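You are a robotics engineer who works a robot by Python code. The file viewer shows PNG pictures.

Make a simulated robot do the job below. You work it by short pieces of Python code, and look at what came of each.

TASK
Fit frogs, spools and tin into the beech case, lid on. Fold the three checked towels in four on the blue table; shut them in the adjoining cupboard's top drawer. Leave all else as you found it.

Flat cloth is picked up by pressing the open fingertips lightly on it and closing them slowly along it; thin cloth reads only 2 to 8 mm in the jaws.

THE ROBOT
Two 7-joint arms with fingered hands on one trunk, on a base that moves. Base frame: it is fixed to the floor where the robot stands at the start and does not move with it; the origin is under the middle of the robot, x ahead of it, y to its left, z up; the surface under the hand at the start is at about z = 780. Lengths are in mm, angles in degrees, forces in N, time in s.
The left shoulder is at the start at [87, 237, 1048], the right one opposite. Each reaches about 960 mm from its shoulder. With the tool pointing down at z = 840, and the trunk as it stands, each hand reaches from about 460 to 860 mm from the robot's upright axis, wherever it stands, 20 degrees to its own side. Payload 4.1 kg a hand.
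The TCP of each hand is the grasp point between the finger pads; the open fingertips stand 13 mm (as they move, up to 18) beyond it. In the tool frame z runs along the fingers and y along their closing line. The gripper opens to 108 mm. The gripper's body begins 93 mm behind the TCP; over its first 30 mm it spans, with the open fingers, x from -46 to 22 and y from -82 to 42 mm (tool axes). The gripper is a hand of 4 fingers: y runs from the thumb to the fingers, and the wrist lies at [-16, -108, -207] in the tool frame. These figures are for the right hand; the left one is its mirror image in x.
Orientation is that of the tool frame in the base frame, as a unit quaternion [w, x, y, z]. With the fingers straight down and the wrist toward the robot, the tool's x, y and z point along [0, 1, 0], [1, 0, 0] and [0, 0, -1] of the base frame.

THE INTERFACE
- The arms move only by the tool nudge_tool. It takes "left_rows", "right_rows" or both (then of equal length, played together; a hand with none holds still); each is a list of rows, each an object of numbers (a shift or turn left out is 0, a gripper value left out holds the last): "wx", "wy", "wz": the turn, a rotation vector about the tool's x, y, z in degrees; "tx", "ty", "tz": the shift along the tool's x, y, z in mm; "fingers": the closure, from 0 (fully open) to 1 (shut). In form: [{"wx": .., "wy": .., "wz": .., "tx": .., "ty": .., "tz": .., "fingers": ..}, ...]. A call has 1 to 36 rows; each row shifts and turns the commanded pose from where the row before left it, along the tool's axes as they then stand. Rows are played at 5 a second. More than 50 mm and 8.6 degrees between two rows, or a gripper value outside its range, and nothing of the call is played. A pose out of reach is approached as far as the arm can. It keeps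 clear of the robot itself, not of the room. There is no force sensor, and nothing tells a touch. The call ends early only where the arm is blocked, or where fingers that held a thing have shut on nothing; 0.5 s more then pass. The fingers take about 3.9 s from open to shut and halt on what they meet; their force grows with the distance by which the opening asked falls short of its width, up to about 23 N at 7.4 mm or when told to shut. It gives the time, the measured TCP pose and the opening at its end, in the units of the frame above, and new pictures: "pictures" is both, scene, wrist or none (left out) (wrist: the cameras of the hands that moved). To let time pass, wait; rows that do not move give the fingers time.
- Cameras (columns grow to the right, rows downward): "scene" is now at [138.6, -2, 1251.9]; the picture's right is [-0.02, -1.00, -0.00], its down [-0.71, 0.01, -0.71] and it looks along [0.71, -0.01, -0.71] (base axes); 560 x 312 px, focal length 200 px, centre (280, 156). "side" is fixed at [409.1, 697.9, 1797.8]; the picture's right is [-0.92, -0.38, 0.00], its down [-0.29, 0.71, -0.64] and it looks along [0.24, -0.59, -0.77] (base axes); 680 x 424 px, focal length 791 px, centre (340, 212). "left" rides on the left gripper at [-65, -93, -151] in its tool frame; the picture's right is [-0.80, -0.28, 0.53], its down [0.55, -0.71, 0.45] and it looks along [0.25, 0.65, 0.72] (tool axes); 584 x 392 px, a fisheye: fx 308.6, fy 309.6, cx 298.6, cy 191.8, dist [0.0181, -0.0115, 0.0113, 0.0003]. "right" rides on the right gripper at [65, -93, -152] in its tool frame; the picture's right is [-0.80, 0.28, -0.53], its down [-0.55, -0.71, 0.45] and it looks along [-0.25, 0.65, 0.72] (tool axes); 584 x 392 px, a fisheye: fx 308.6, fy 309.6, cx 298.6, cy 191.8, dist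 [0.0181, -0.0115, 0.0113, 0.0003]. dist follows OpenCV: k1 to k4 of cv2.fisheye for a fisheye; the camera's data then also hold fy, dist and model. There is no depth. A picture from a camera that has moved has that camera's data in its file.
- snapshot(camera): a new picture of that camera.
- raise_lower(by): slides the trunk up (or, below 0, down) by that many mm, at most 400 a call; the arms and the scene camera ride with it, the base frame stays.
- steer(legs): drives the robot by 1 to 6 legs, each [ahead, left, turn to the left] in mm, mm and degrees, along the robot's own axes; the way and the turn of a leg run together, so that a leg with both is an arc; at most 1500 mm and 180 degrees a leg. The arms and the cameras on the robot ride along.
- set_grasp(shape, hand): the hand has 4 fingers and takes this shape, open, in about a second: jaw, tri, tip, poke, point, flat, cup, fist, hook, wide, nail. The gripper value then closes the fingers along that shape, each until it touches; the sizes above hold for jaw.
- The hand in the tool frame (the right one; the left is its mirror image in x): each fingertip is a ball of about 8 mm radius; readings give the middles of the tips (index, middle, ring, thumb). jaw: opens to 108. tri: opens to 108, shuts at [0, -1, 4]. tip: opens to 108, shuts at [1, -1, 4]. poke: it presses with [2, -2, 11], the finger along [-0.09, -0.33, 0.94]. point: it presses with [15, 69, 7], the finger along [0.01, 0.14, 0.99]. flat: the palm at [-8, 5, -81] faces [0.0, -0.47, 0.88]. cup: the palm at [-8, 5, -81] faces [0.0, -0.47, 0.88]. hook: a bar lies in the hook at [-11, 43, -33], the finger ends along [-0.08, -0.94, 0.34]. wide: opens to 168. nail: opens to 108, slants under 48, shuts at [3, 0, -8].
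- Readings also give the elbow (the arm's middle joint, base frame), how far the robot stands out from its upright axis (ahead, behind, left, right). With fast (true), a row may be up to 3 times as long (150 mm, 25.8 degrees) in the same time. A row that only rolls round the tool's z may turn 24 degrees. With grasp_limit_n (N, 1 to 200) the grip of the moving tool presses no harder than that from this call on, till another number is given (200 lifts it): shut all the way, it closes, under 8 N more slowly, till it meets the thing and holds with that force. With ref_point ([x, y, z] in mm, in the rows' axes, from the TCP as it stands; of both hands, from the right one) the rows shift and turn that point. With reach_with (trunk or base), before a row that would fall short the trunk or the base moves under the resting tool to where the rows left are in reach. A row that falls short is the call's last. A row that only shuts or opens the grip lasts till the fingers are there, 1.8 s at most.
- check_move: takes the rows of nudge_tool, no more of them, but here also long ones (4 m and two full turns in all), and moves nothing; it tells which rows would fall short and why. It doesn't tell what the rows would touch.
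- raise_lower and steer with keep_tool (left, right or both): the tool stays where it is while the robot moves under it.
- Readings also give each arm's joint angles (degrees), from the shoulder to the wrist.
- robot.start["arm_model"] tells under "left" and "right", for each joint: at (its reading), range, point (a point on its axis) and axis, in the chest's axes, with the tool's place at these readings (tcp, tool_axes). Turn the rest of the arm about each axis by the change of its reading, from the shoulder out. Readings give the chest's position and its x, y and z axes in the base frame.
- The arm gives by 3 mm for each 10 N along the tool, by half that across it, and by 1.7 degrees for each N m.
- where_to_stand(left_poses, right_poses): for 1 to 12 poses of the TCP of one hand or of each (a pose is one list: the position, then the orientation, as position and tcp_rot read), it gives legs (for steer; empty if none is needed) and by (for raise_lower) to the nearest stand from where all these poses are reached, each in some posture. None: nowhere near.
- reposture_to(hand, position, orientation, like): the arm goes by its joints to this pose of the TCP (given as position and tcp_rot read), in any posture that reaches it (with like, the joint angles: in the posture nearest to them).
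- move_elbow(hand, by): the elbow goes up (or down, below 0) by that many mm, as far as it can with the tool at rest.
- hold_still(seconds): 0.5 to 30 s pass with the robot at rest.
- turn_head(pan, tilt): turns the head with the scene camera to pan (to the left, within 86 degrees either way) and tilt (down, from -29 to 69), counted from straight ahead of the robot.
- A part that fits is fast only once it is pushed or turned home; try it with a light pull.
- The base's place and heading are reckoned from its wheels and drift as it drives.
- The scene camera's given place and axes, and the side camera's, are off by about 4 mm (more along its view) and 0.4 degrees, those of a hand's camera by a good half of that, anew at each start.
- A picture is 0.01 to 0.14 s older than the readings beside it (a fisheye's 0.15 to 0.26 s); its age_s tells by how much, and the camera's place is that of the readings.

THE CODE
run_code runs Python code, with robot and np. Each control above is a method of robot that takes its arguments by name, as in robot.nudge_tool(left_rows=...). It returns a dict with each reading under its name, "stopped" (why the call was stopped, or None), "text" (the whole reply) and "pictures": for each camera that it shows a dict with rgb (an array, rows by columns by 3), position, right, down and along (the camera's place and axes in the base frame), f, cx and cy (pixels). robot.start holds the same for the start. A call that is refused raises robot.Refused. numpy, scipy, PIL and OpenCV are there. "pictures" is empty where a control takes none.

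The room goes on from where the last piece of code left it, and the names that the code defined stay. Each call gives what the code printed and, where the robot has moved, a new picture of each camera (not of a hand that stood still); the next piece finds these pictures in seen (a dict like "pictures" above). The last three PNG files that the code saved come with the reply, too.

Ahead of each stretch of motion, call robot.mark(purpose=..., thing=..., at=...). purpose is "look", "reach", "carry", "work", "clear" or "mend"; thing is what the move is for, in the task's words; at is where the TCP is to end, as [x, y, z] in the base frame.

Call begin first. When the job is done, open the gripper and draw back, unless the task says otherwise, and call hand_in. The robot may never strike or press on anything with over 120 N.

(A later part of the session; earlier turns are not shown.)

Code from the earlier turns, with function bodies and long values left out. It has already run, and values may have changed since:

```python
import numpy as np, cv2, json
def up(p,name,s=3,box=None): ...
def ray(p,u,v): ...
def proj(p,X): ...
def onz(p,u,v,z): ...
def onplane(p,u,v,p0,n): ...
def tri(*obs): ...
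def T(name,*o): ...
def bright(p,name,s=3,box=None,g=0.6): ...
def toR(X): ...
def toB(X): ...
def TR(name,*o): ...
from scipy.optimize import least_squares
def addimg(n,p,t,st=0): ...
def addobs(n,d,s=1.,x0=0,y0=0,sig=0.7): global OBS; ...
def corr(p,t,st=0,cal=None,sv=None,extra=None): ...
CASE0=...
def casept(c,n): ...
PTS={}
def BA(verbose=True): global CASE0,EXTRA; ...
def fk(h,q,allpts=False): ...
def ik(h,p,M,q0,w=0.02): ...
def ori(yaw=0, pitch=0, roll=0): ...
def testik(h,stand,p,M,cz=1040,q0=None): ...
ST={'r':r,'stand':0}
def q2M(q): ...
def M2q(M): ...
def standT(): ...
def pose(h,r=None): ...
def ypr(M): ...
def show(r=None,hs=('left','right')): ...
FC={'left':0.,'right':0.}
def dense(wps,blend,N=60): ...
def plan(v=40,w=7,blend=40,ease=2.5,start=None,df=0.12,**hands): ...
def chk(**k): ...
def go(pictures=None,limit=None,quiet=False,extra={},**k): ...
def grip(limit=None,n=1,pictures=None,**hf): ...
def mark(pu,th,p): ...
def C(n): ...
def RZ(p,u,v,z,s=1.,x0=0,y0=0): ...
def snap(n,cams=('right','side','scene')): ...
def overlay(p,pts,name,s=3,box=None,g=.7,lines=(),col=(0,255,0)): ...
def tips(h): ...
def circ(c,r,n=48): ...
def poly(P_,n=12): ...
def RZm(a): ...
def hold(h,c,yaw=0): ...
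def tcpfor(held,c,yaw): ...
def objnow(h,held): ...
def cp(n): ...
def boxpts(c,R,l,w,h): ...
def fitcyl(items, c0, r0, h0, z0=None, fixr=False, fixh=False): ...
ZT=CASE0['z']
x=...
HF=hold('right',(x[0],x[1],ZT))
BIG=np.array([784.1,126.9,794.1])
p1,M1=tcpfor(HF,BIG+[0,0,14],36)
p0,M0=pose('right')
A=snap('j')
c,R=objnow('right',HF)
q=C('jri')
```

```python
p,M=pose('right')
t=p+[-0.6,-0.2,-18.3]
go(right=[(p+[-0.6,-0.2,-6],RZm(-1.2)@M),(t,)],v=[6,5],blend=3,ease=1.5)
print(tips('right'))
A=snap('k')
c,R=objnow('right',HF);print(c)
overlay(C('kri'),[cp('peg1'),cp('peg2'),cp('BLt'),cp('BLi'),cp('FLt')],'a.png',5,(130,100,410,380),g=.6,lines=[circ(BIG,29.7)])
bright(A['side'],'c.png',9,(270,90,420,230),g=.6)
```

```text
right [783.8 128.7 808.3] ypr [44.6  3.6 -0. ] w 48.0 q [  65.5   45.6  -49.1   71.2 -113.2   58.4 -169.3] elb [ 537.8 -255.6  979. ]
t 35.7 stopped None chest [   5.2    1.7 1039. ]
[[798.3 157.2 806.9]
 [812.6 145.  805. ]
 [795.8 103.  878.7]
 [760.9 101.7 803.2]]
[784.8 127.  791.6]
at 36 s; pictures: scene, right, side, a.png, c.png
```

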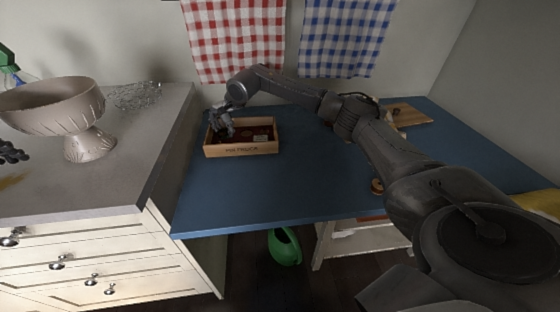

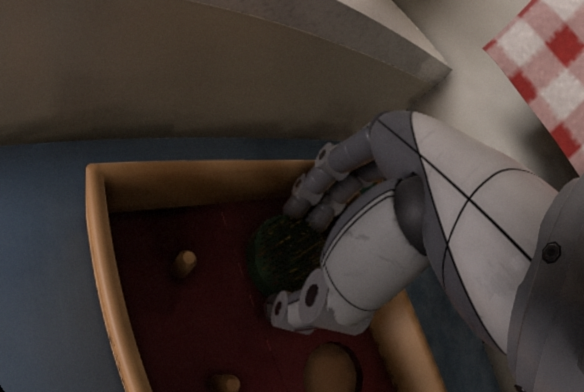

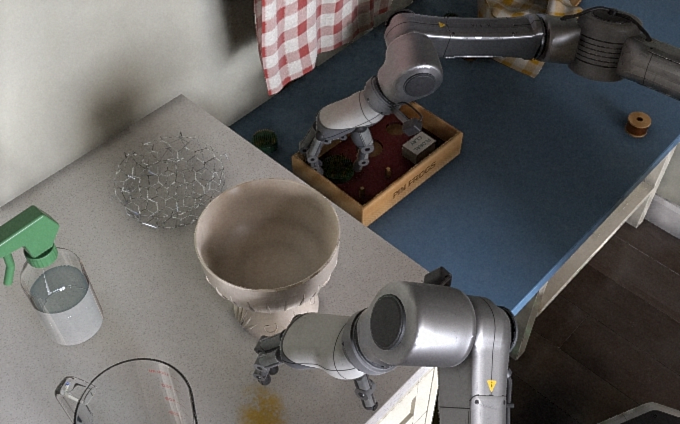

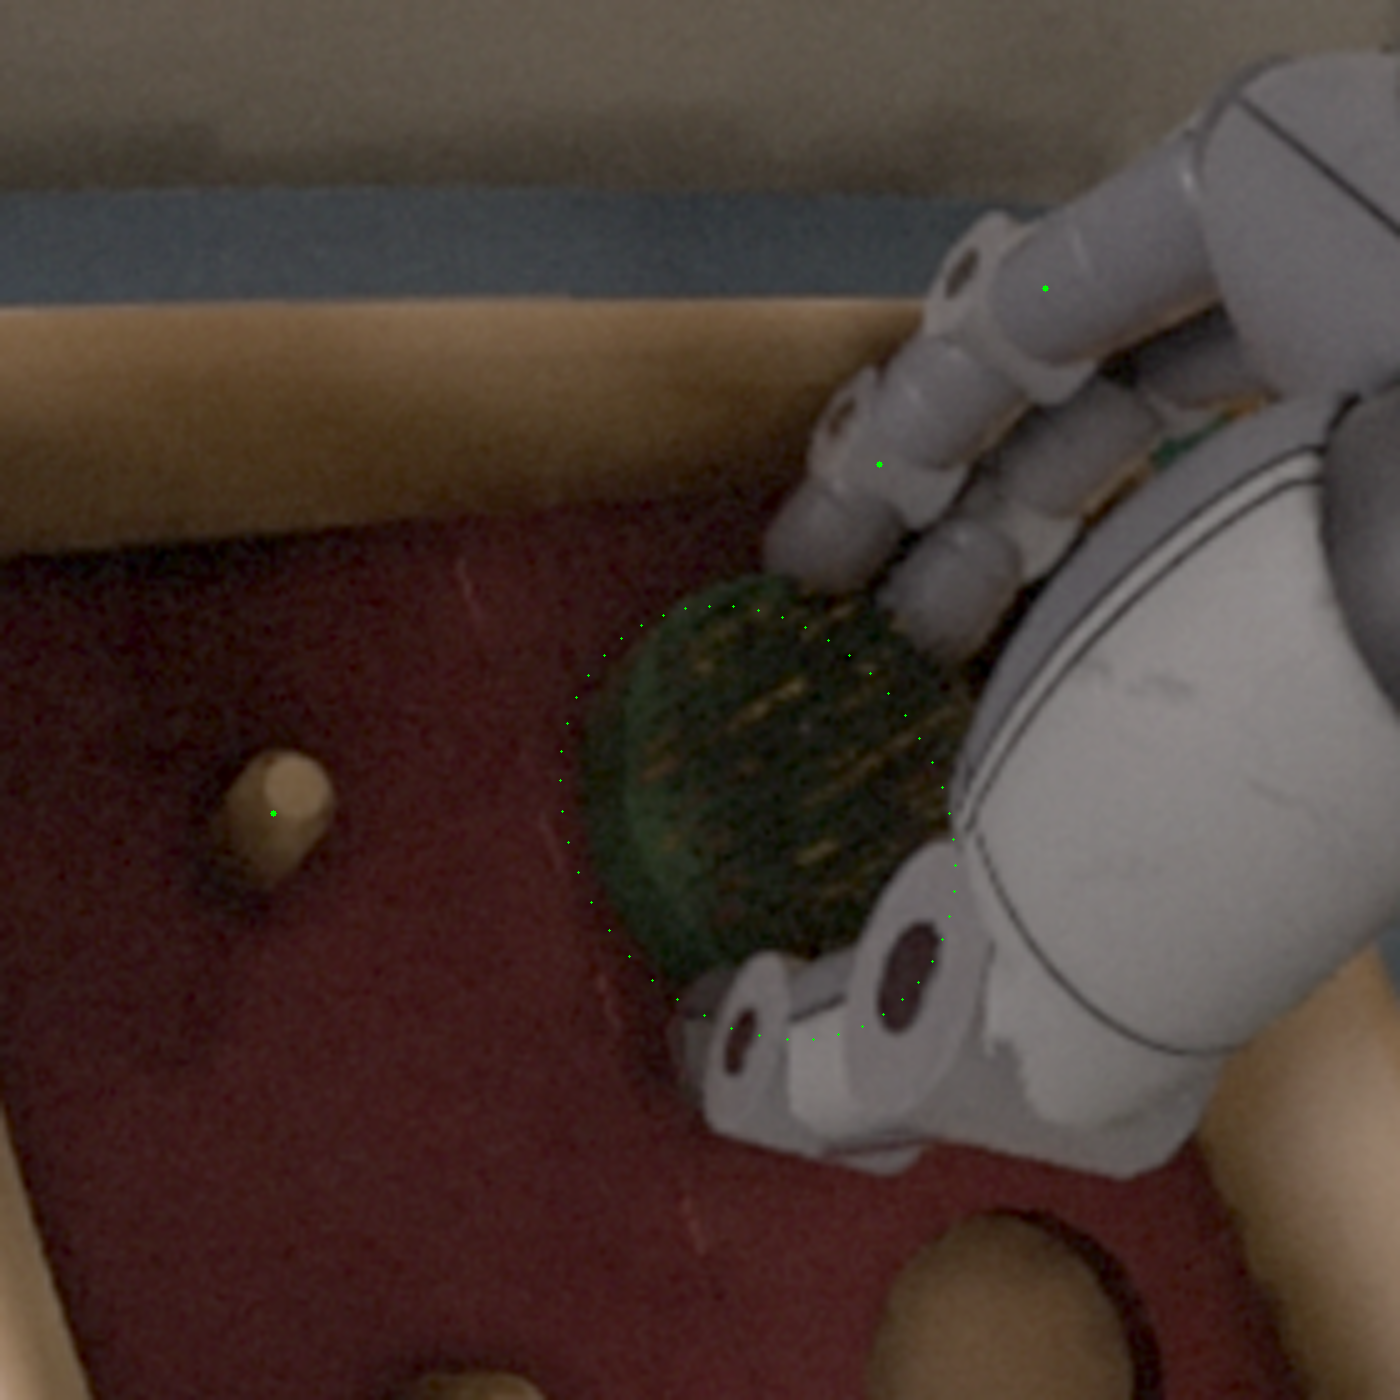

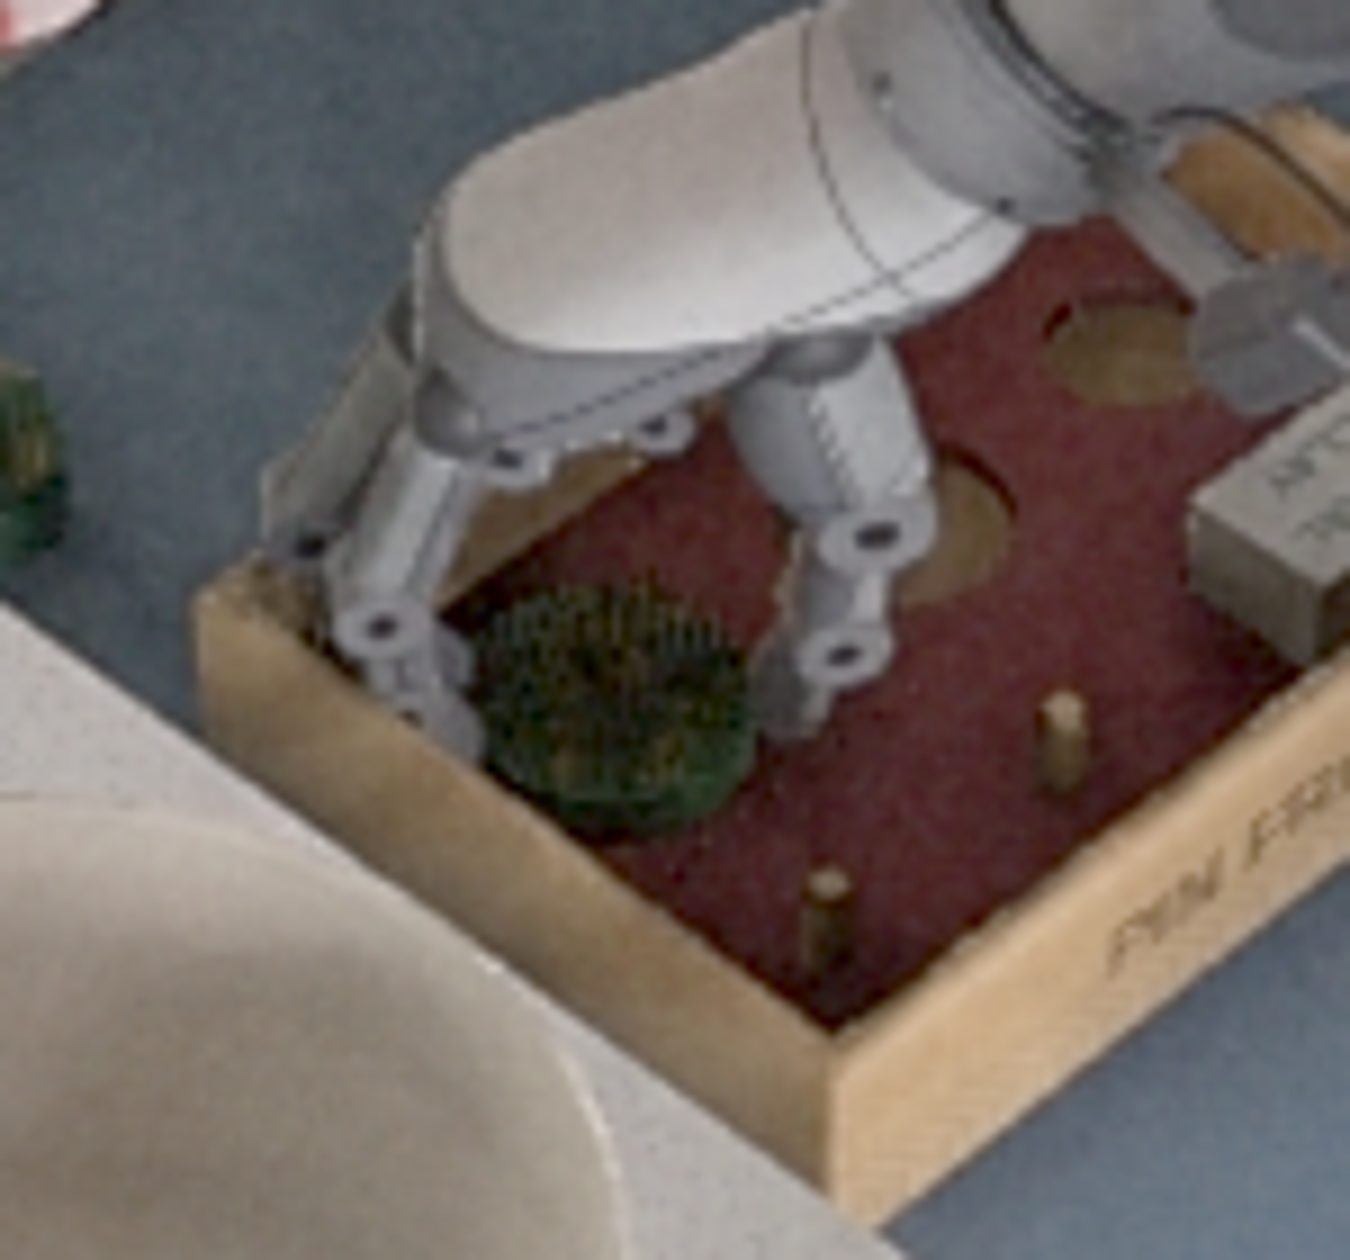

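```python
p,M=pose('right')
mark('clear','big frog',p+[0,0,55])
r=robot.nudge_tool(right_rows=[dict(ty=-1.2,fingers=0.44),dict(ty=-1.2,fingers=0.44),dict(fingers=0.44)]);ST['r']=r;FC['right']=.44
print(r['right_grip_width'])
p,M=pose('right')
go(right=[(p+[0,0,55],RZm(-6)@M)],v=15)
A=snap('l')
overlay(C('lri'),[cp('peg1'),cp('peg2'),cp('BLt'),cp('BLi'),cp('FLt')],'a.png',4,(60,100,410,392),g=.55)
bright(A['side'],'c.png',7,(240,80,480,240),g=.6)
```

```text
55.4
right [781.7 126.3 861.6] ypr [38.8  3.2  0.1] w 60.8 q [  70.3   47.5  -49.2   73.9 -114.8   64.5 -160.3] elb [ 542.8 -254.8 1012. ]
t 39.3 stopped None chest [   5.2    1.8 1038.9]
at 39 s; pictures: scene, right, side, a.png, c.png
```

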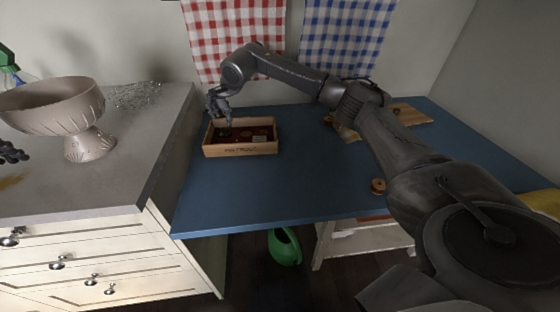

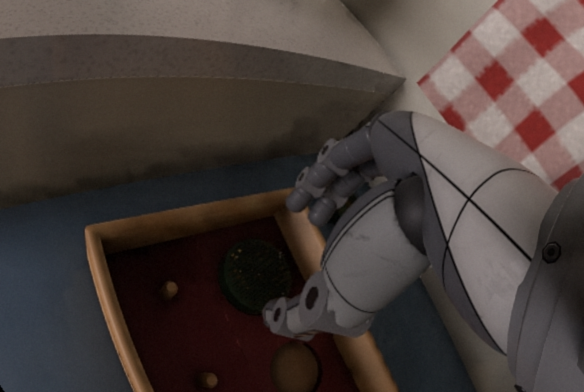

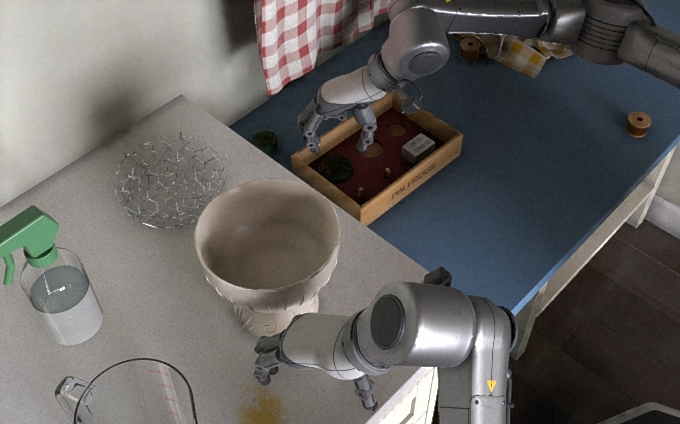

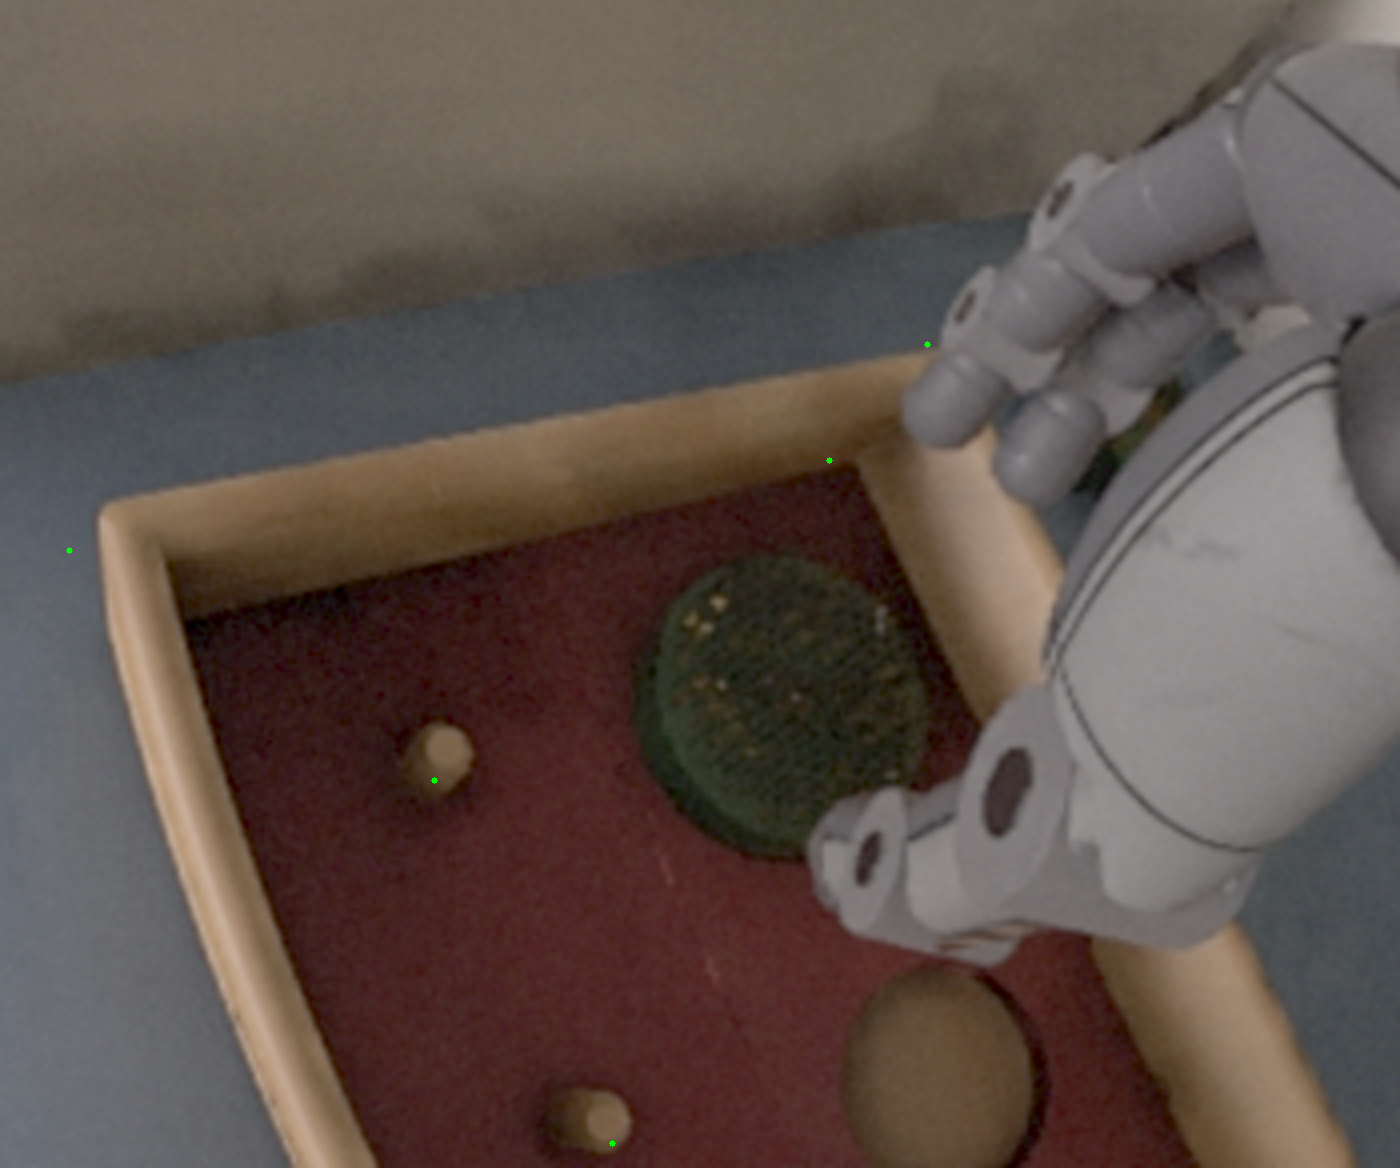

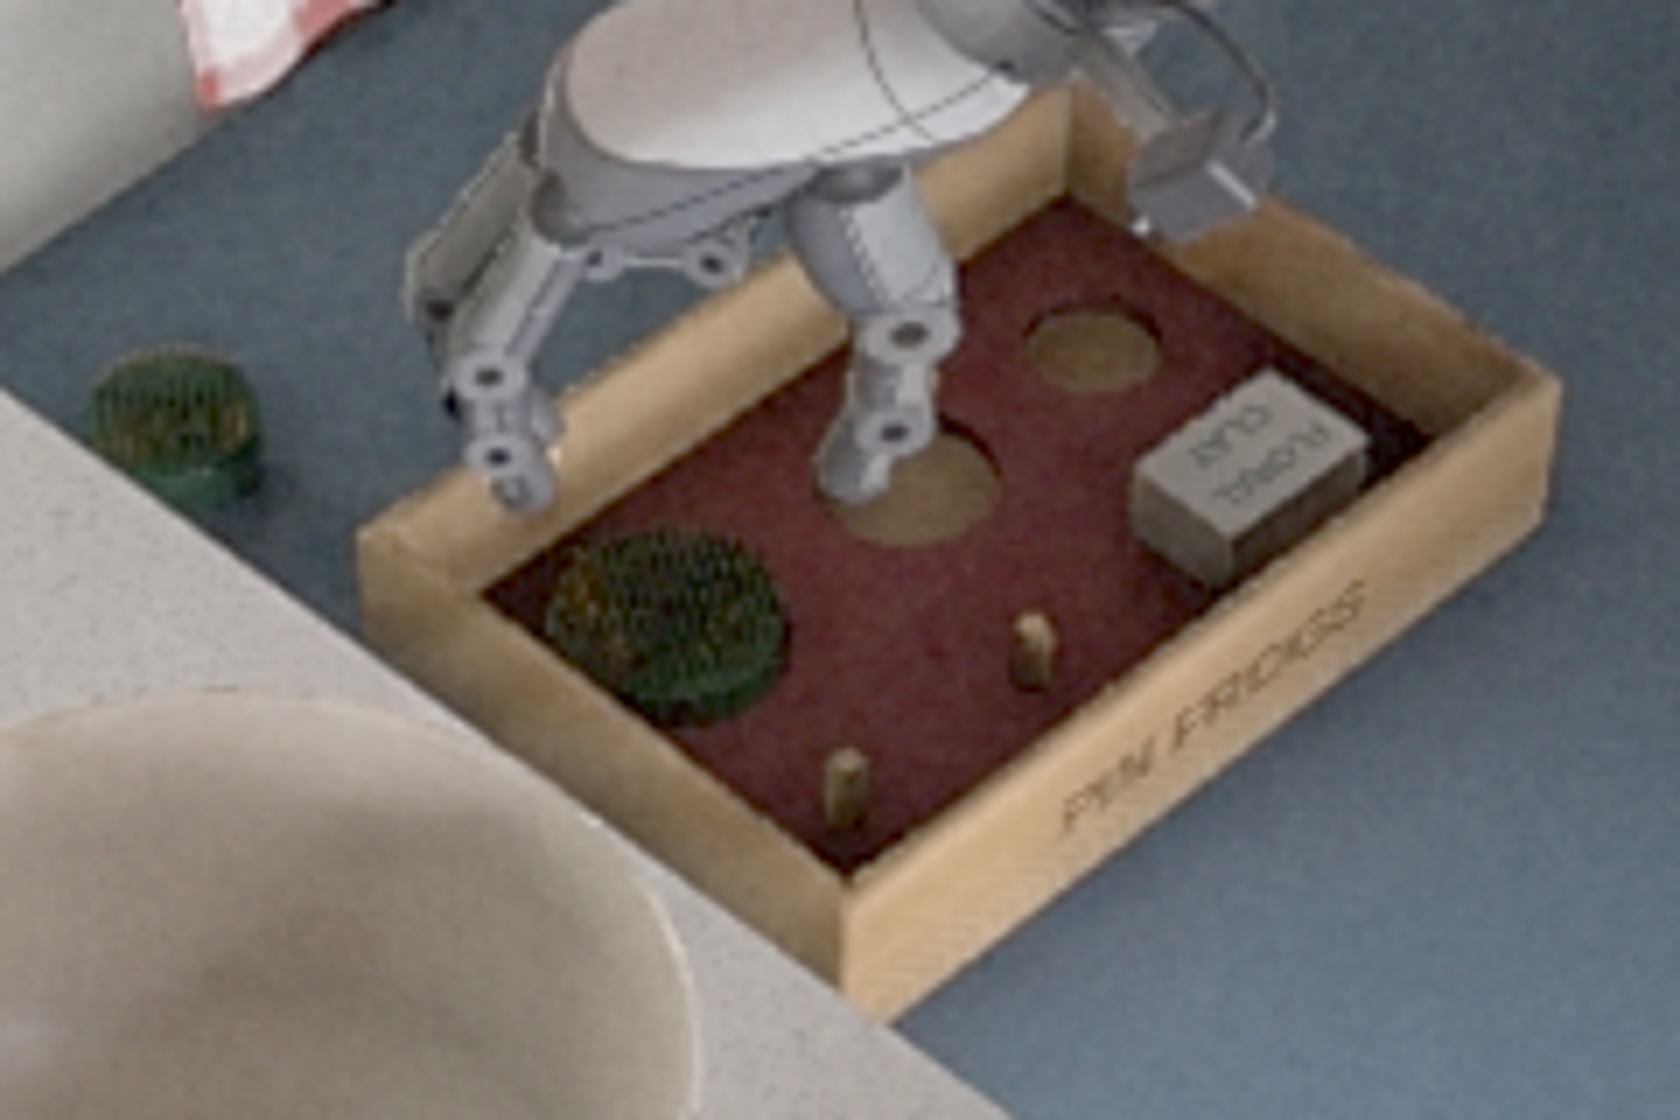

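```python
CASE=dict(CASE0); CASE.update(bx=32.0,by=70.2,mx=31.9,my=-10.4,sx=32.1,sy=-80.0)
def cp(n): return toR(casept(CASE,n))
def fitcase(items):
    def f(x):
        c=dict(CASE);c.update(x=x[0],y=x[1],yaw=x[2]);o=[]
        for q,d,s,a,b in items:
            for k,(u,v) in d.items(): o+=list(proj(q,casept(c,k))-[u/s+a,v/s+b])
        return np.array(o)
    s=least_squares(f,[CASE['x'],CASE['y'],CASE['yaw']],loss='soft_l1');CASE.update(x=s.x[0],y=s.x[1],yaw=s.x[2]);print('case',s.x,s.fun)
fitcase([(C('lri'),dict(peg1=(446,749),peg2=(607,1117),FLt=(97,505),BLi=(856,462)),4,60,100),(C('sd'),dict(peg1=(848,757),peg2=(1034,622),BLt=(357,535),FRt=(1562,380),BRi=(1066,192),FLt=(848,905)),7,240,80)])
print(cp('big'),cp('peg1'),cp('peg2'))
fitcyl([(C('lri'),1,[(657,690),(680,605),(765,555),(850,580),(915,660),(928,730),(680,770),(740,828),(790,843)],4,60,100),(C('sd'),1,[(545,615),(785,615),(680,697),(740,680),(620,688)],7,240,80)],cp('big'),28,22,fixr=True)
s1=toR(PTS['spool1']);s2=toR(PTS['spool2']);print(s1,s2)
p,M=pose('right')
for y,pi in((0,0),(-20,0),(-20,-10),(20,-10),(-40,0)):
    print(y,pi);chk(right=[(p+[-30,-60,20],),(s1+[0,0,60],ori(y,pi),.4),(s1+[0,0,-2],)])
```

```text
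case [752.2  59.2  -3. ] [ 0.5  0.1  0.3  0.3  0.8 -0.3 -1.2 -0.5  0.2  0.5 -0.2  0.6  0.8  0.1  0.1  0.3  0.2  0.1  0.4  1.7]
[787.8 127.6 794.1] [717.5 140.7 815.2] [714.2  78.4 815.2]
cyl [785.8 127.7  28.   25.4] res [ 0.4 -0.2  0.8  1.1  1.2  1.3  1.6  1.7  1.   2.6 -1.   0.6 -0.   0.9]
[ 466.6 -328.1  808.7] [ 819.3 -293.9  808.5]
0 0
18 rows: every row is in reach
right fingertips at the last pose, as now bent (base frame): [[361.0, -473.0, 804.0], [354.0, -491.0, 804.0], [305.0, -492.0, 868.0], [284.0, -459.0, 804.0]]
-20 0
18 rows: right hand would fall short: row 16, 17 (row 16: joint 4 at its end (1 is at the shoulder); short by 18.0 mm and 1.0 degrees; another posture of the arm reaches the last pose; with reach_with the robot looks for a place from which the rows are in reach)
right fingertips at the last pose, as now bent (base frame): [[357.0, -486.0, 804.0], [345.0, -501.0, 804.0], [299.0, -485.0, 868.0], [289.0, -447.0, 805.0]]
-20 -10
18 rows: every row is in reach
right fingertips at the last pose, as now bent (base frame): [[356.0, -485.0, 797.0], [343.0, -500.0, 798.0], [307.0, -492.0, 868.0], [289.0, -447.0, 812.0]]
20 -10
18 rows: every row is in reach
right fingertips at the last pose, as now bent (base frame): [[358.0, -459.0, 797.0], [358.0, -478.0, 797.0], [325.0, -496.0, 868.0], [283.0, -473.0, 812.0]]
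-40 0
18 rows: every row is in reach
right fingertips at the last pose, as now bent (base frame): [[349.0, -497.0, 804.0], [333.0, -507.0, 804.0], [295.0, -476.0, 868.0], [299.0, -437.0, 805.0]]
at 39 s; pictures: scene, side
```

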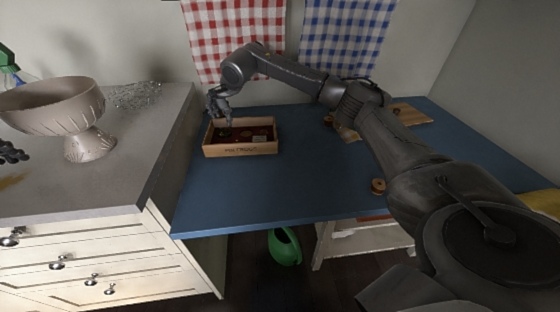

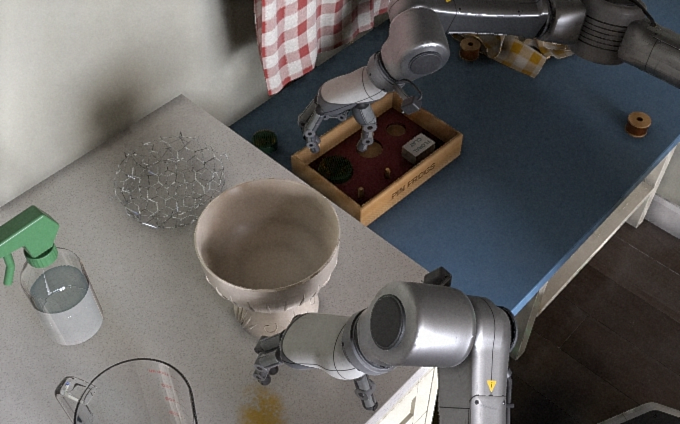

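```python
def enh(p,name,s,box,lo=0,hi=70,lines=(),pts=(),den=True,col=(255,255,0)):
    a=np.asarray(p['rgb']).astype(np.uint8)
    if den: a=cv2.fastNlMeansDenoisingColored(a,None,2,2,3,7)
    a=(np.clip((a.astype(float)-lo)/(hi-lo),0,1)**.8*255)
    q=dict(p);q['rgb']=a; overlay(q,pts,name,s,box,g=1,lines=lines,col=col)
b=cp('big')
enh(C('lri'),'a.png',12,(205,225,305,325),lines=[circ(b,29.7),circ(b+[-1.2,0,10.9],28)])
enh(C('sd')|{'rgb':A['side']['rgb']},'b.png',20,(310,145,365,195),lines=[circ(b,29.7),circ(b+[-1.2,0,10.9],28)])
enh(C('kri'),'c.png',12,(290,325,380,392),hi=90)
```

```text
at 39 s; pictures: a.png, b.png, c.png
```

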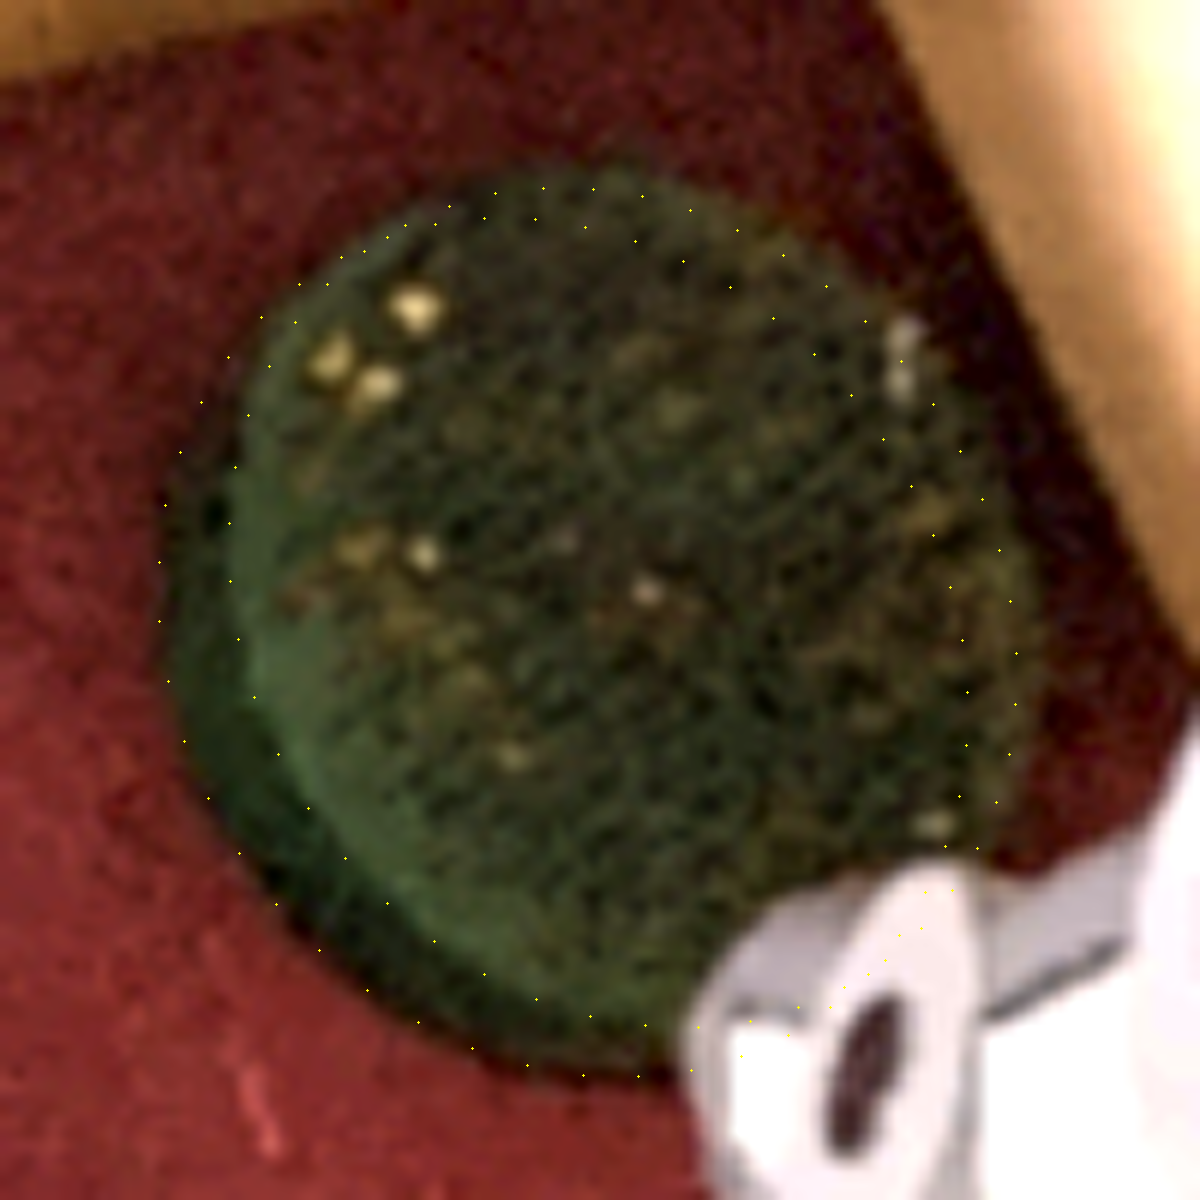

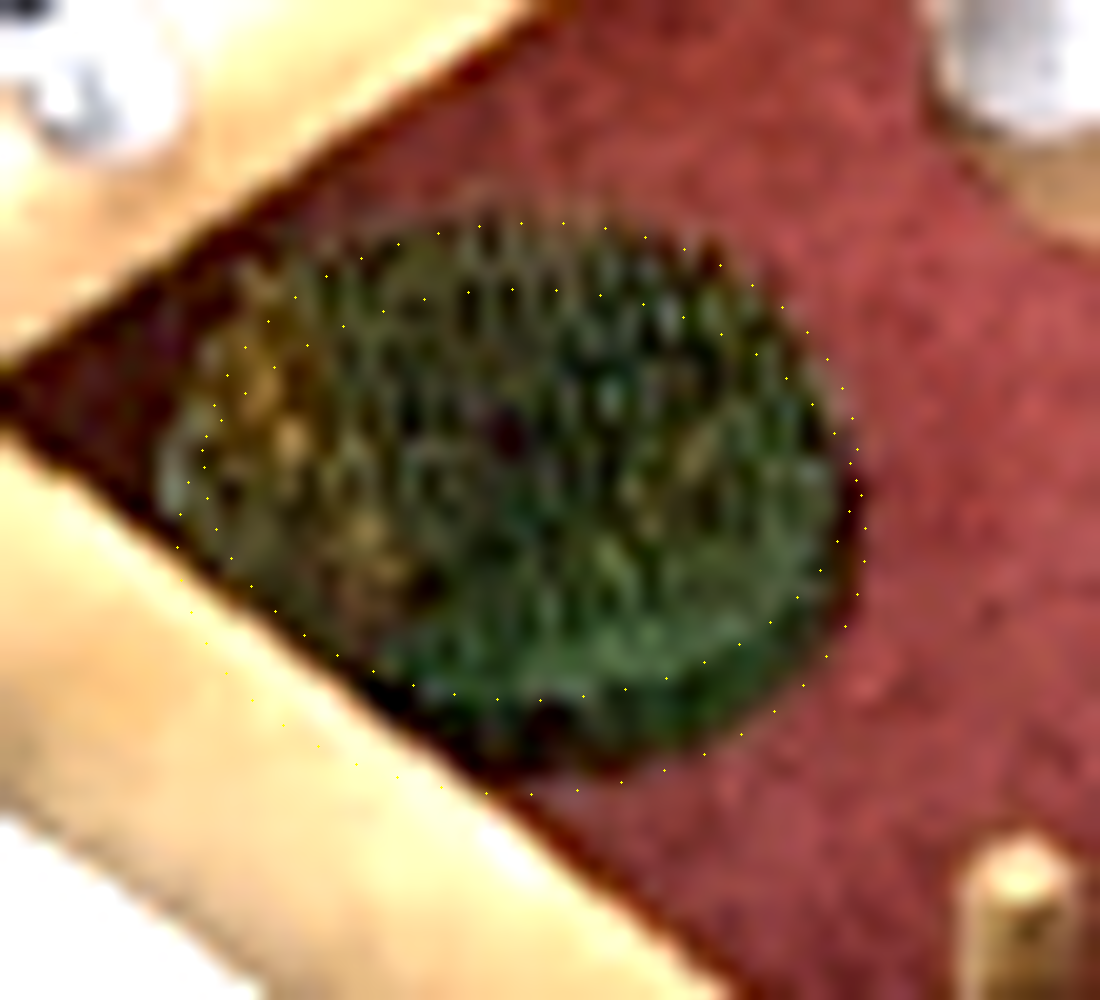

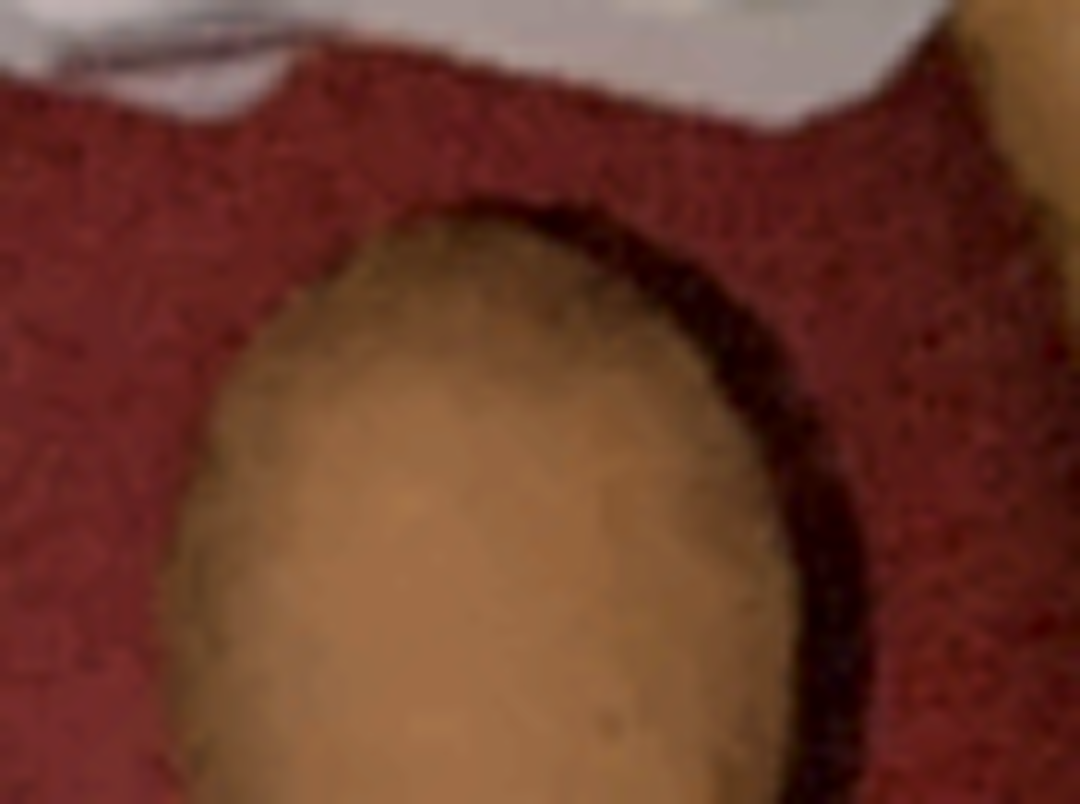

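```python
p,M=pose('right')
hv=s1+[0,0,48]
chk(right=[(p+[-40,-70,22],),(hv+[40,50,25],ori(10,-6),.42),(hv,),(s1+[0,0,-4],)])
mark('reach','spool',hv)
go(right=[(p+[-40,-70,22],),(hv+[40,50,25],ori(10,-6),.42),(hv,)])
A=snap('m')
bright(A['right'],'a.png',7,(180,170,370,360),g=.7)
bright(A['side'],'c.png',10,(580,50,680,150),g=.7)
```

```text
18 rows: every row is in reach
right fingertips at the last pose, as now bent (base frame): [[360.0, -466.0, 797.0], [357.0, -485.0, 797.0], [316.0, -495.0, 866.0], [283.0, -466.0, 806.0]]
right [ 465.1 -327.3  857.1] ypr [ 9.8 -6.2 -0.1] w 62.1 q [  37.2  140.   -68.   134.5  -86.    22.2 -149.6] elb [ 162.6 -489.  1290. ]
t 43.7 stopped None chest [   3.7    0.  1039.3]
at 44 s; pictures: scene, right, side, a.png, c.png
```

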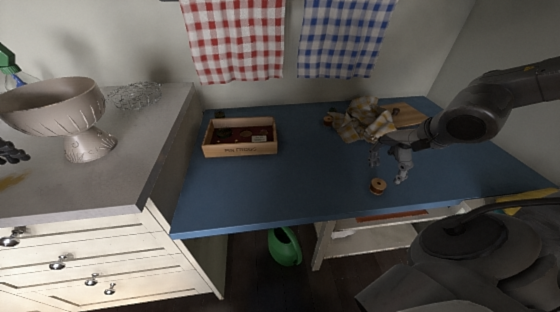

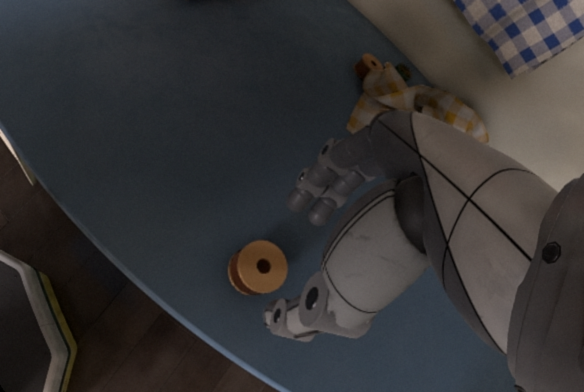

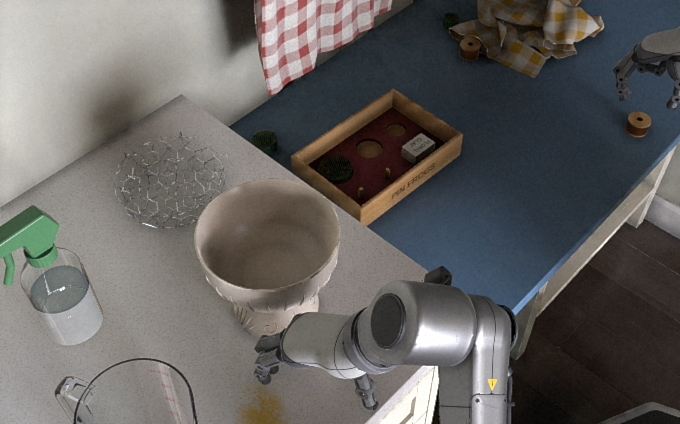

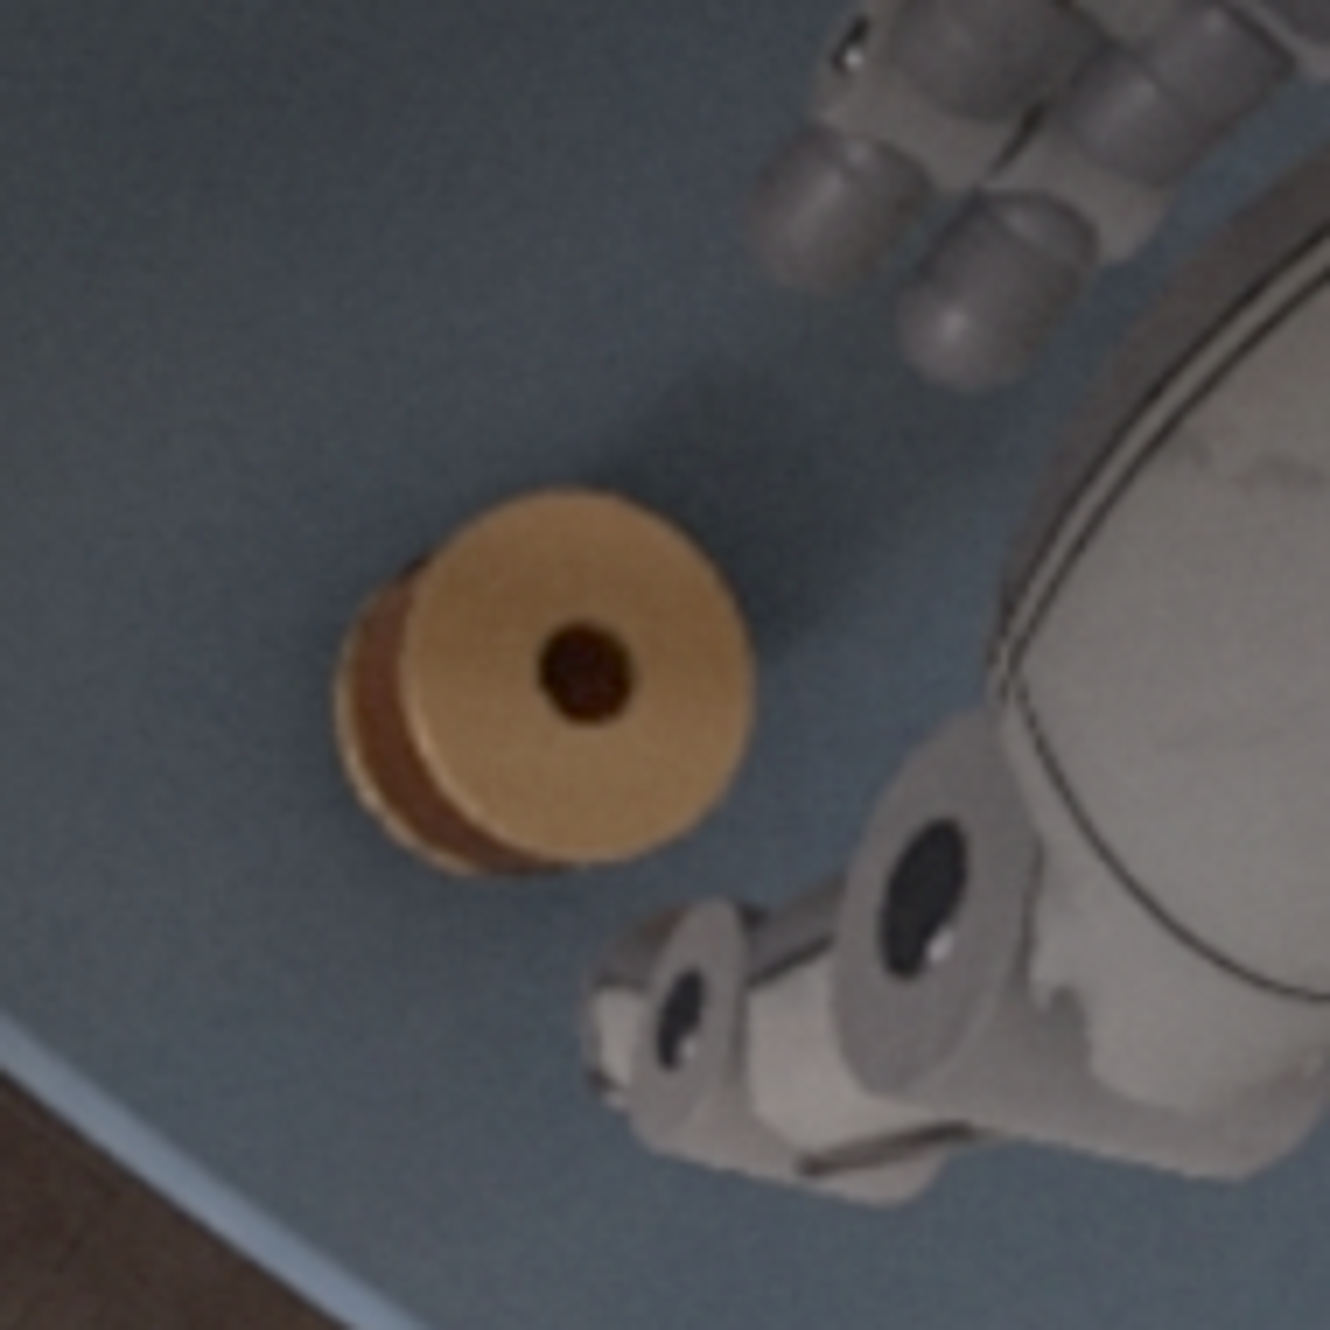

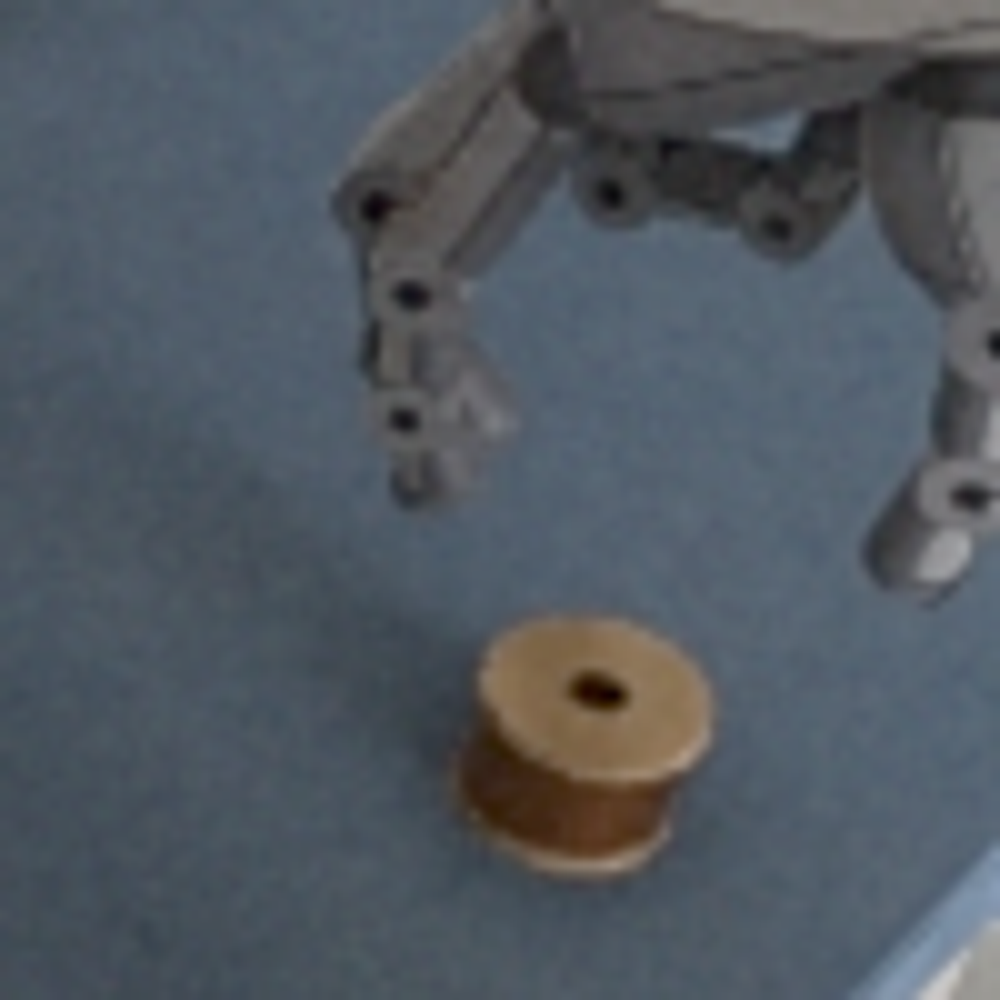

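```python
q=C('mri')
x=fitcyl([(q,0,[(334,705),(355,785),(400,842),(465,877),(345,645)],7,180,170),(q,1,[(570,488),(680,530),(745,630),(757,700),(720,800),(620,862),(460,530),(410,620),(408,690),(440,780),(510,842)],7,180,170),(C('sd'),1,[(580,618),(716,705),(478,685),(610,782)],10,580,50),(C('sd'),0,[(580,880),(490,845),(660,850)],10,580,50)],s1,20,27)
fitcyl([(q,0,[(537,670),(586,620),(636,675),(590,725)],7,180,170)],s1,5,0,z0=ZT+x[3])
print('base corners',[onz(q,u,v,260) for u,v in [(0,250),(45,275),(78,345),(70,392)]])
M=ori(10,-6); g=np.array([x[0],x[1],ZT+x[3]-8.5])-M[:,2]*3.5+M[:,1]*1.5
print(g)
go(right=[(g+[0,0,25],M,.47),(g,)],v=[20,12],blend=10)
print(tips('right'))
grip(right=1,limit=8); print(tips('right'))
A=snap('n')
bright(A['right'],'a.png',7,(200,160,390,350),g=.7)
bright(A['side'],'c.png',10,(580,50,680,150),g=.7)
```

```text
cyl [ 466.5 -328.2   20.6   24.7] res [ 0.   0.  -0.  -0.1 -0.3  0.1  0.2 -0.2  0.2 -0.3 -0.2  0.  -0.  -0.1  0.3 -0.1  0.3  0.5 -0.1  0.6  0.4 -0.6  0.1]
cyl [ 466.7 -328.1    5.8    0. ] res [ 0.  -0.   0.1 -0. ]
base corners [array([266.8, -35.9, 260. ]), array([ 265.6, -167.2,  260. ]), array([ 150.4, -293.9,  260. ]), array([  39.3, -304.1,  260. ])]
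[ 468.3 -327.9  802.1]
right [ 469.  -328.1  803. ] ypr [ 9.8 -5.7 -0. ] w 57.3 q [  35.5  131.7  -68.2  134.9 -109.6   23.5 -127.3] elb [ 205.4 -509.3 1259. ]
t 45.2 stopped None chest [   3.7    0.  1039.3]
[[ 502.6 -313.4  795.5]
 [ 506.2 -330.4  795.6]
 [ 471.8 -355.8  861.9]
 [ 433.6 -338.4  803.5]]
right w 31.0 [[9.4, 21.5, 4.9], [-8.5, 22.0, 3.8], [-27.2, -6.5, -64.3], [-2.2, -25.7, 3.2]] [ 469.  -328.   803.2] None
[[ 488.  -315.1  796.2]
 [ 491.7 -332.7  797.2]
 [ 473.6 -354.7  867.8]
 [ 443.9 -334.6  802.6]]
at 47 s; pictures: scene, right, side, a.png, c.png
```

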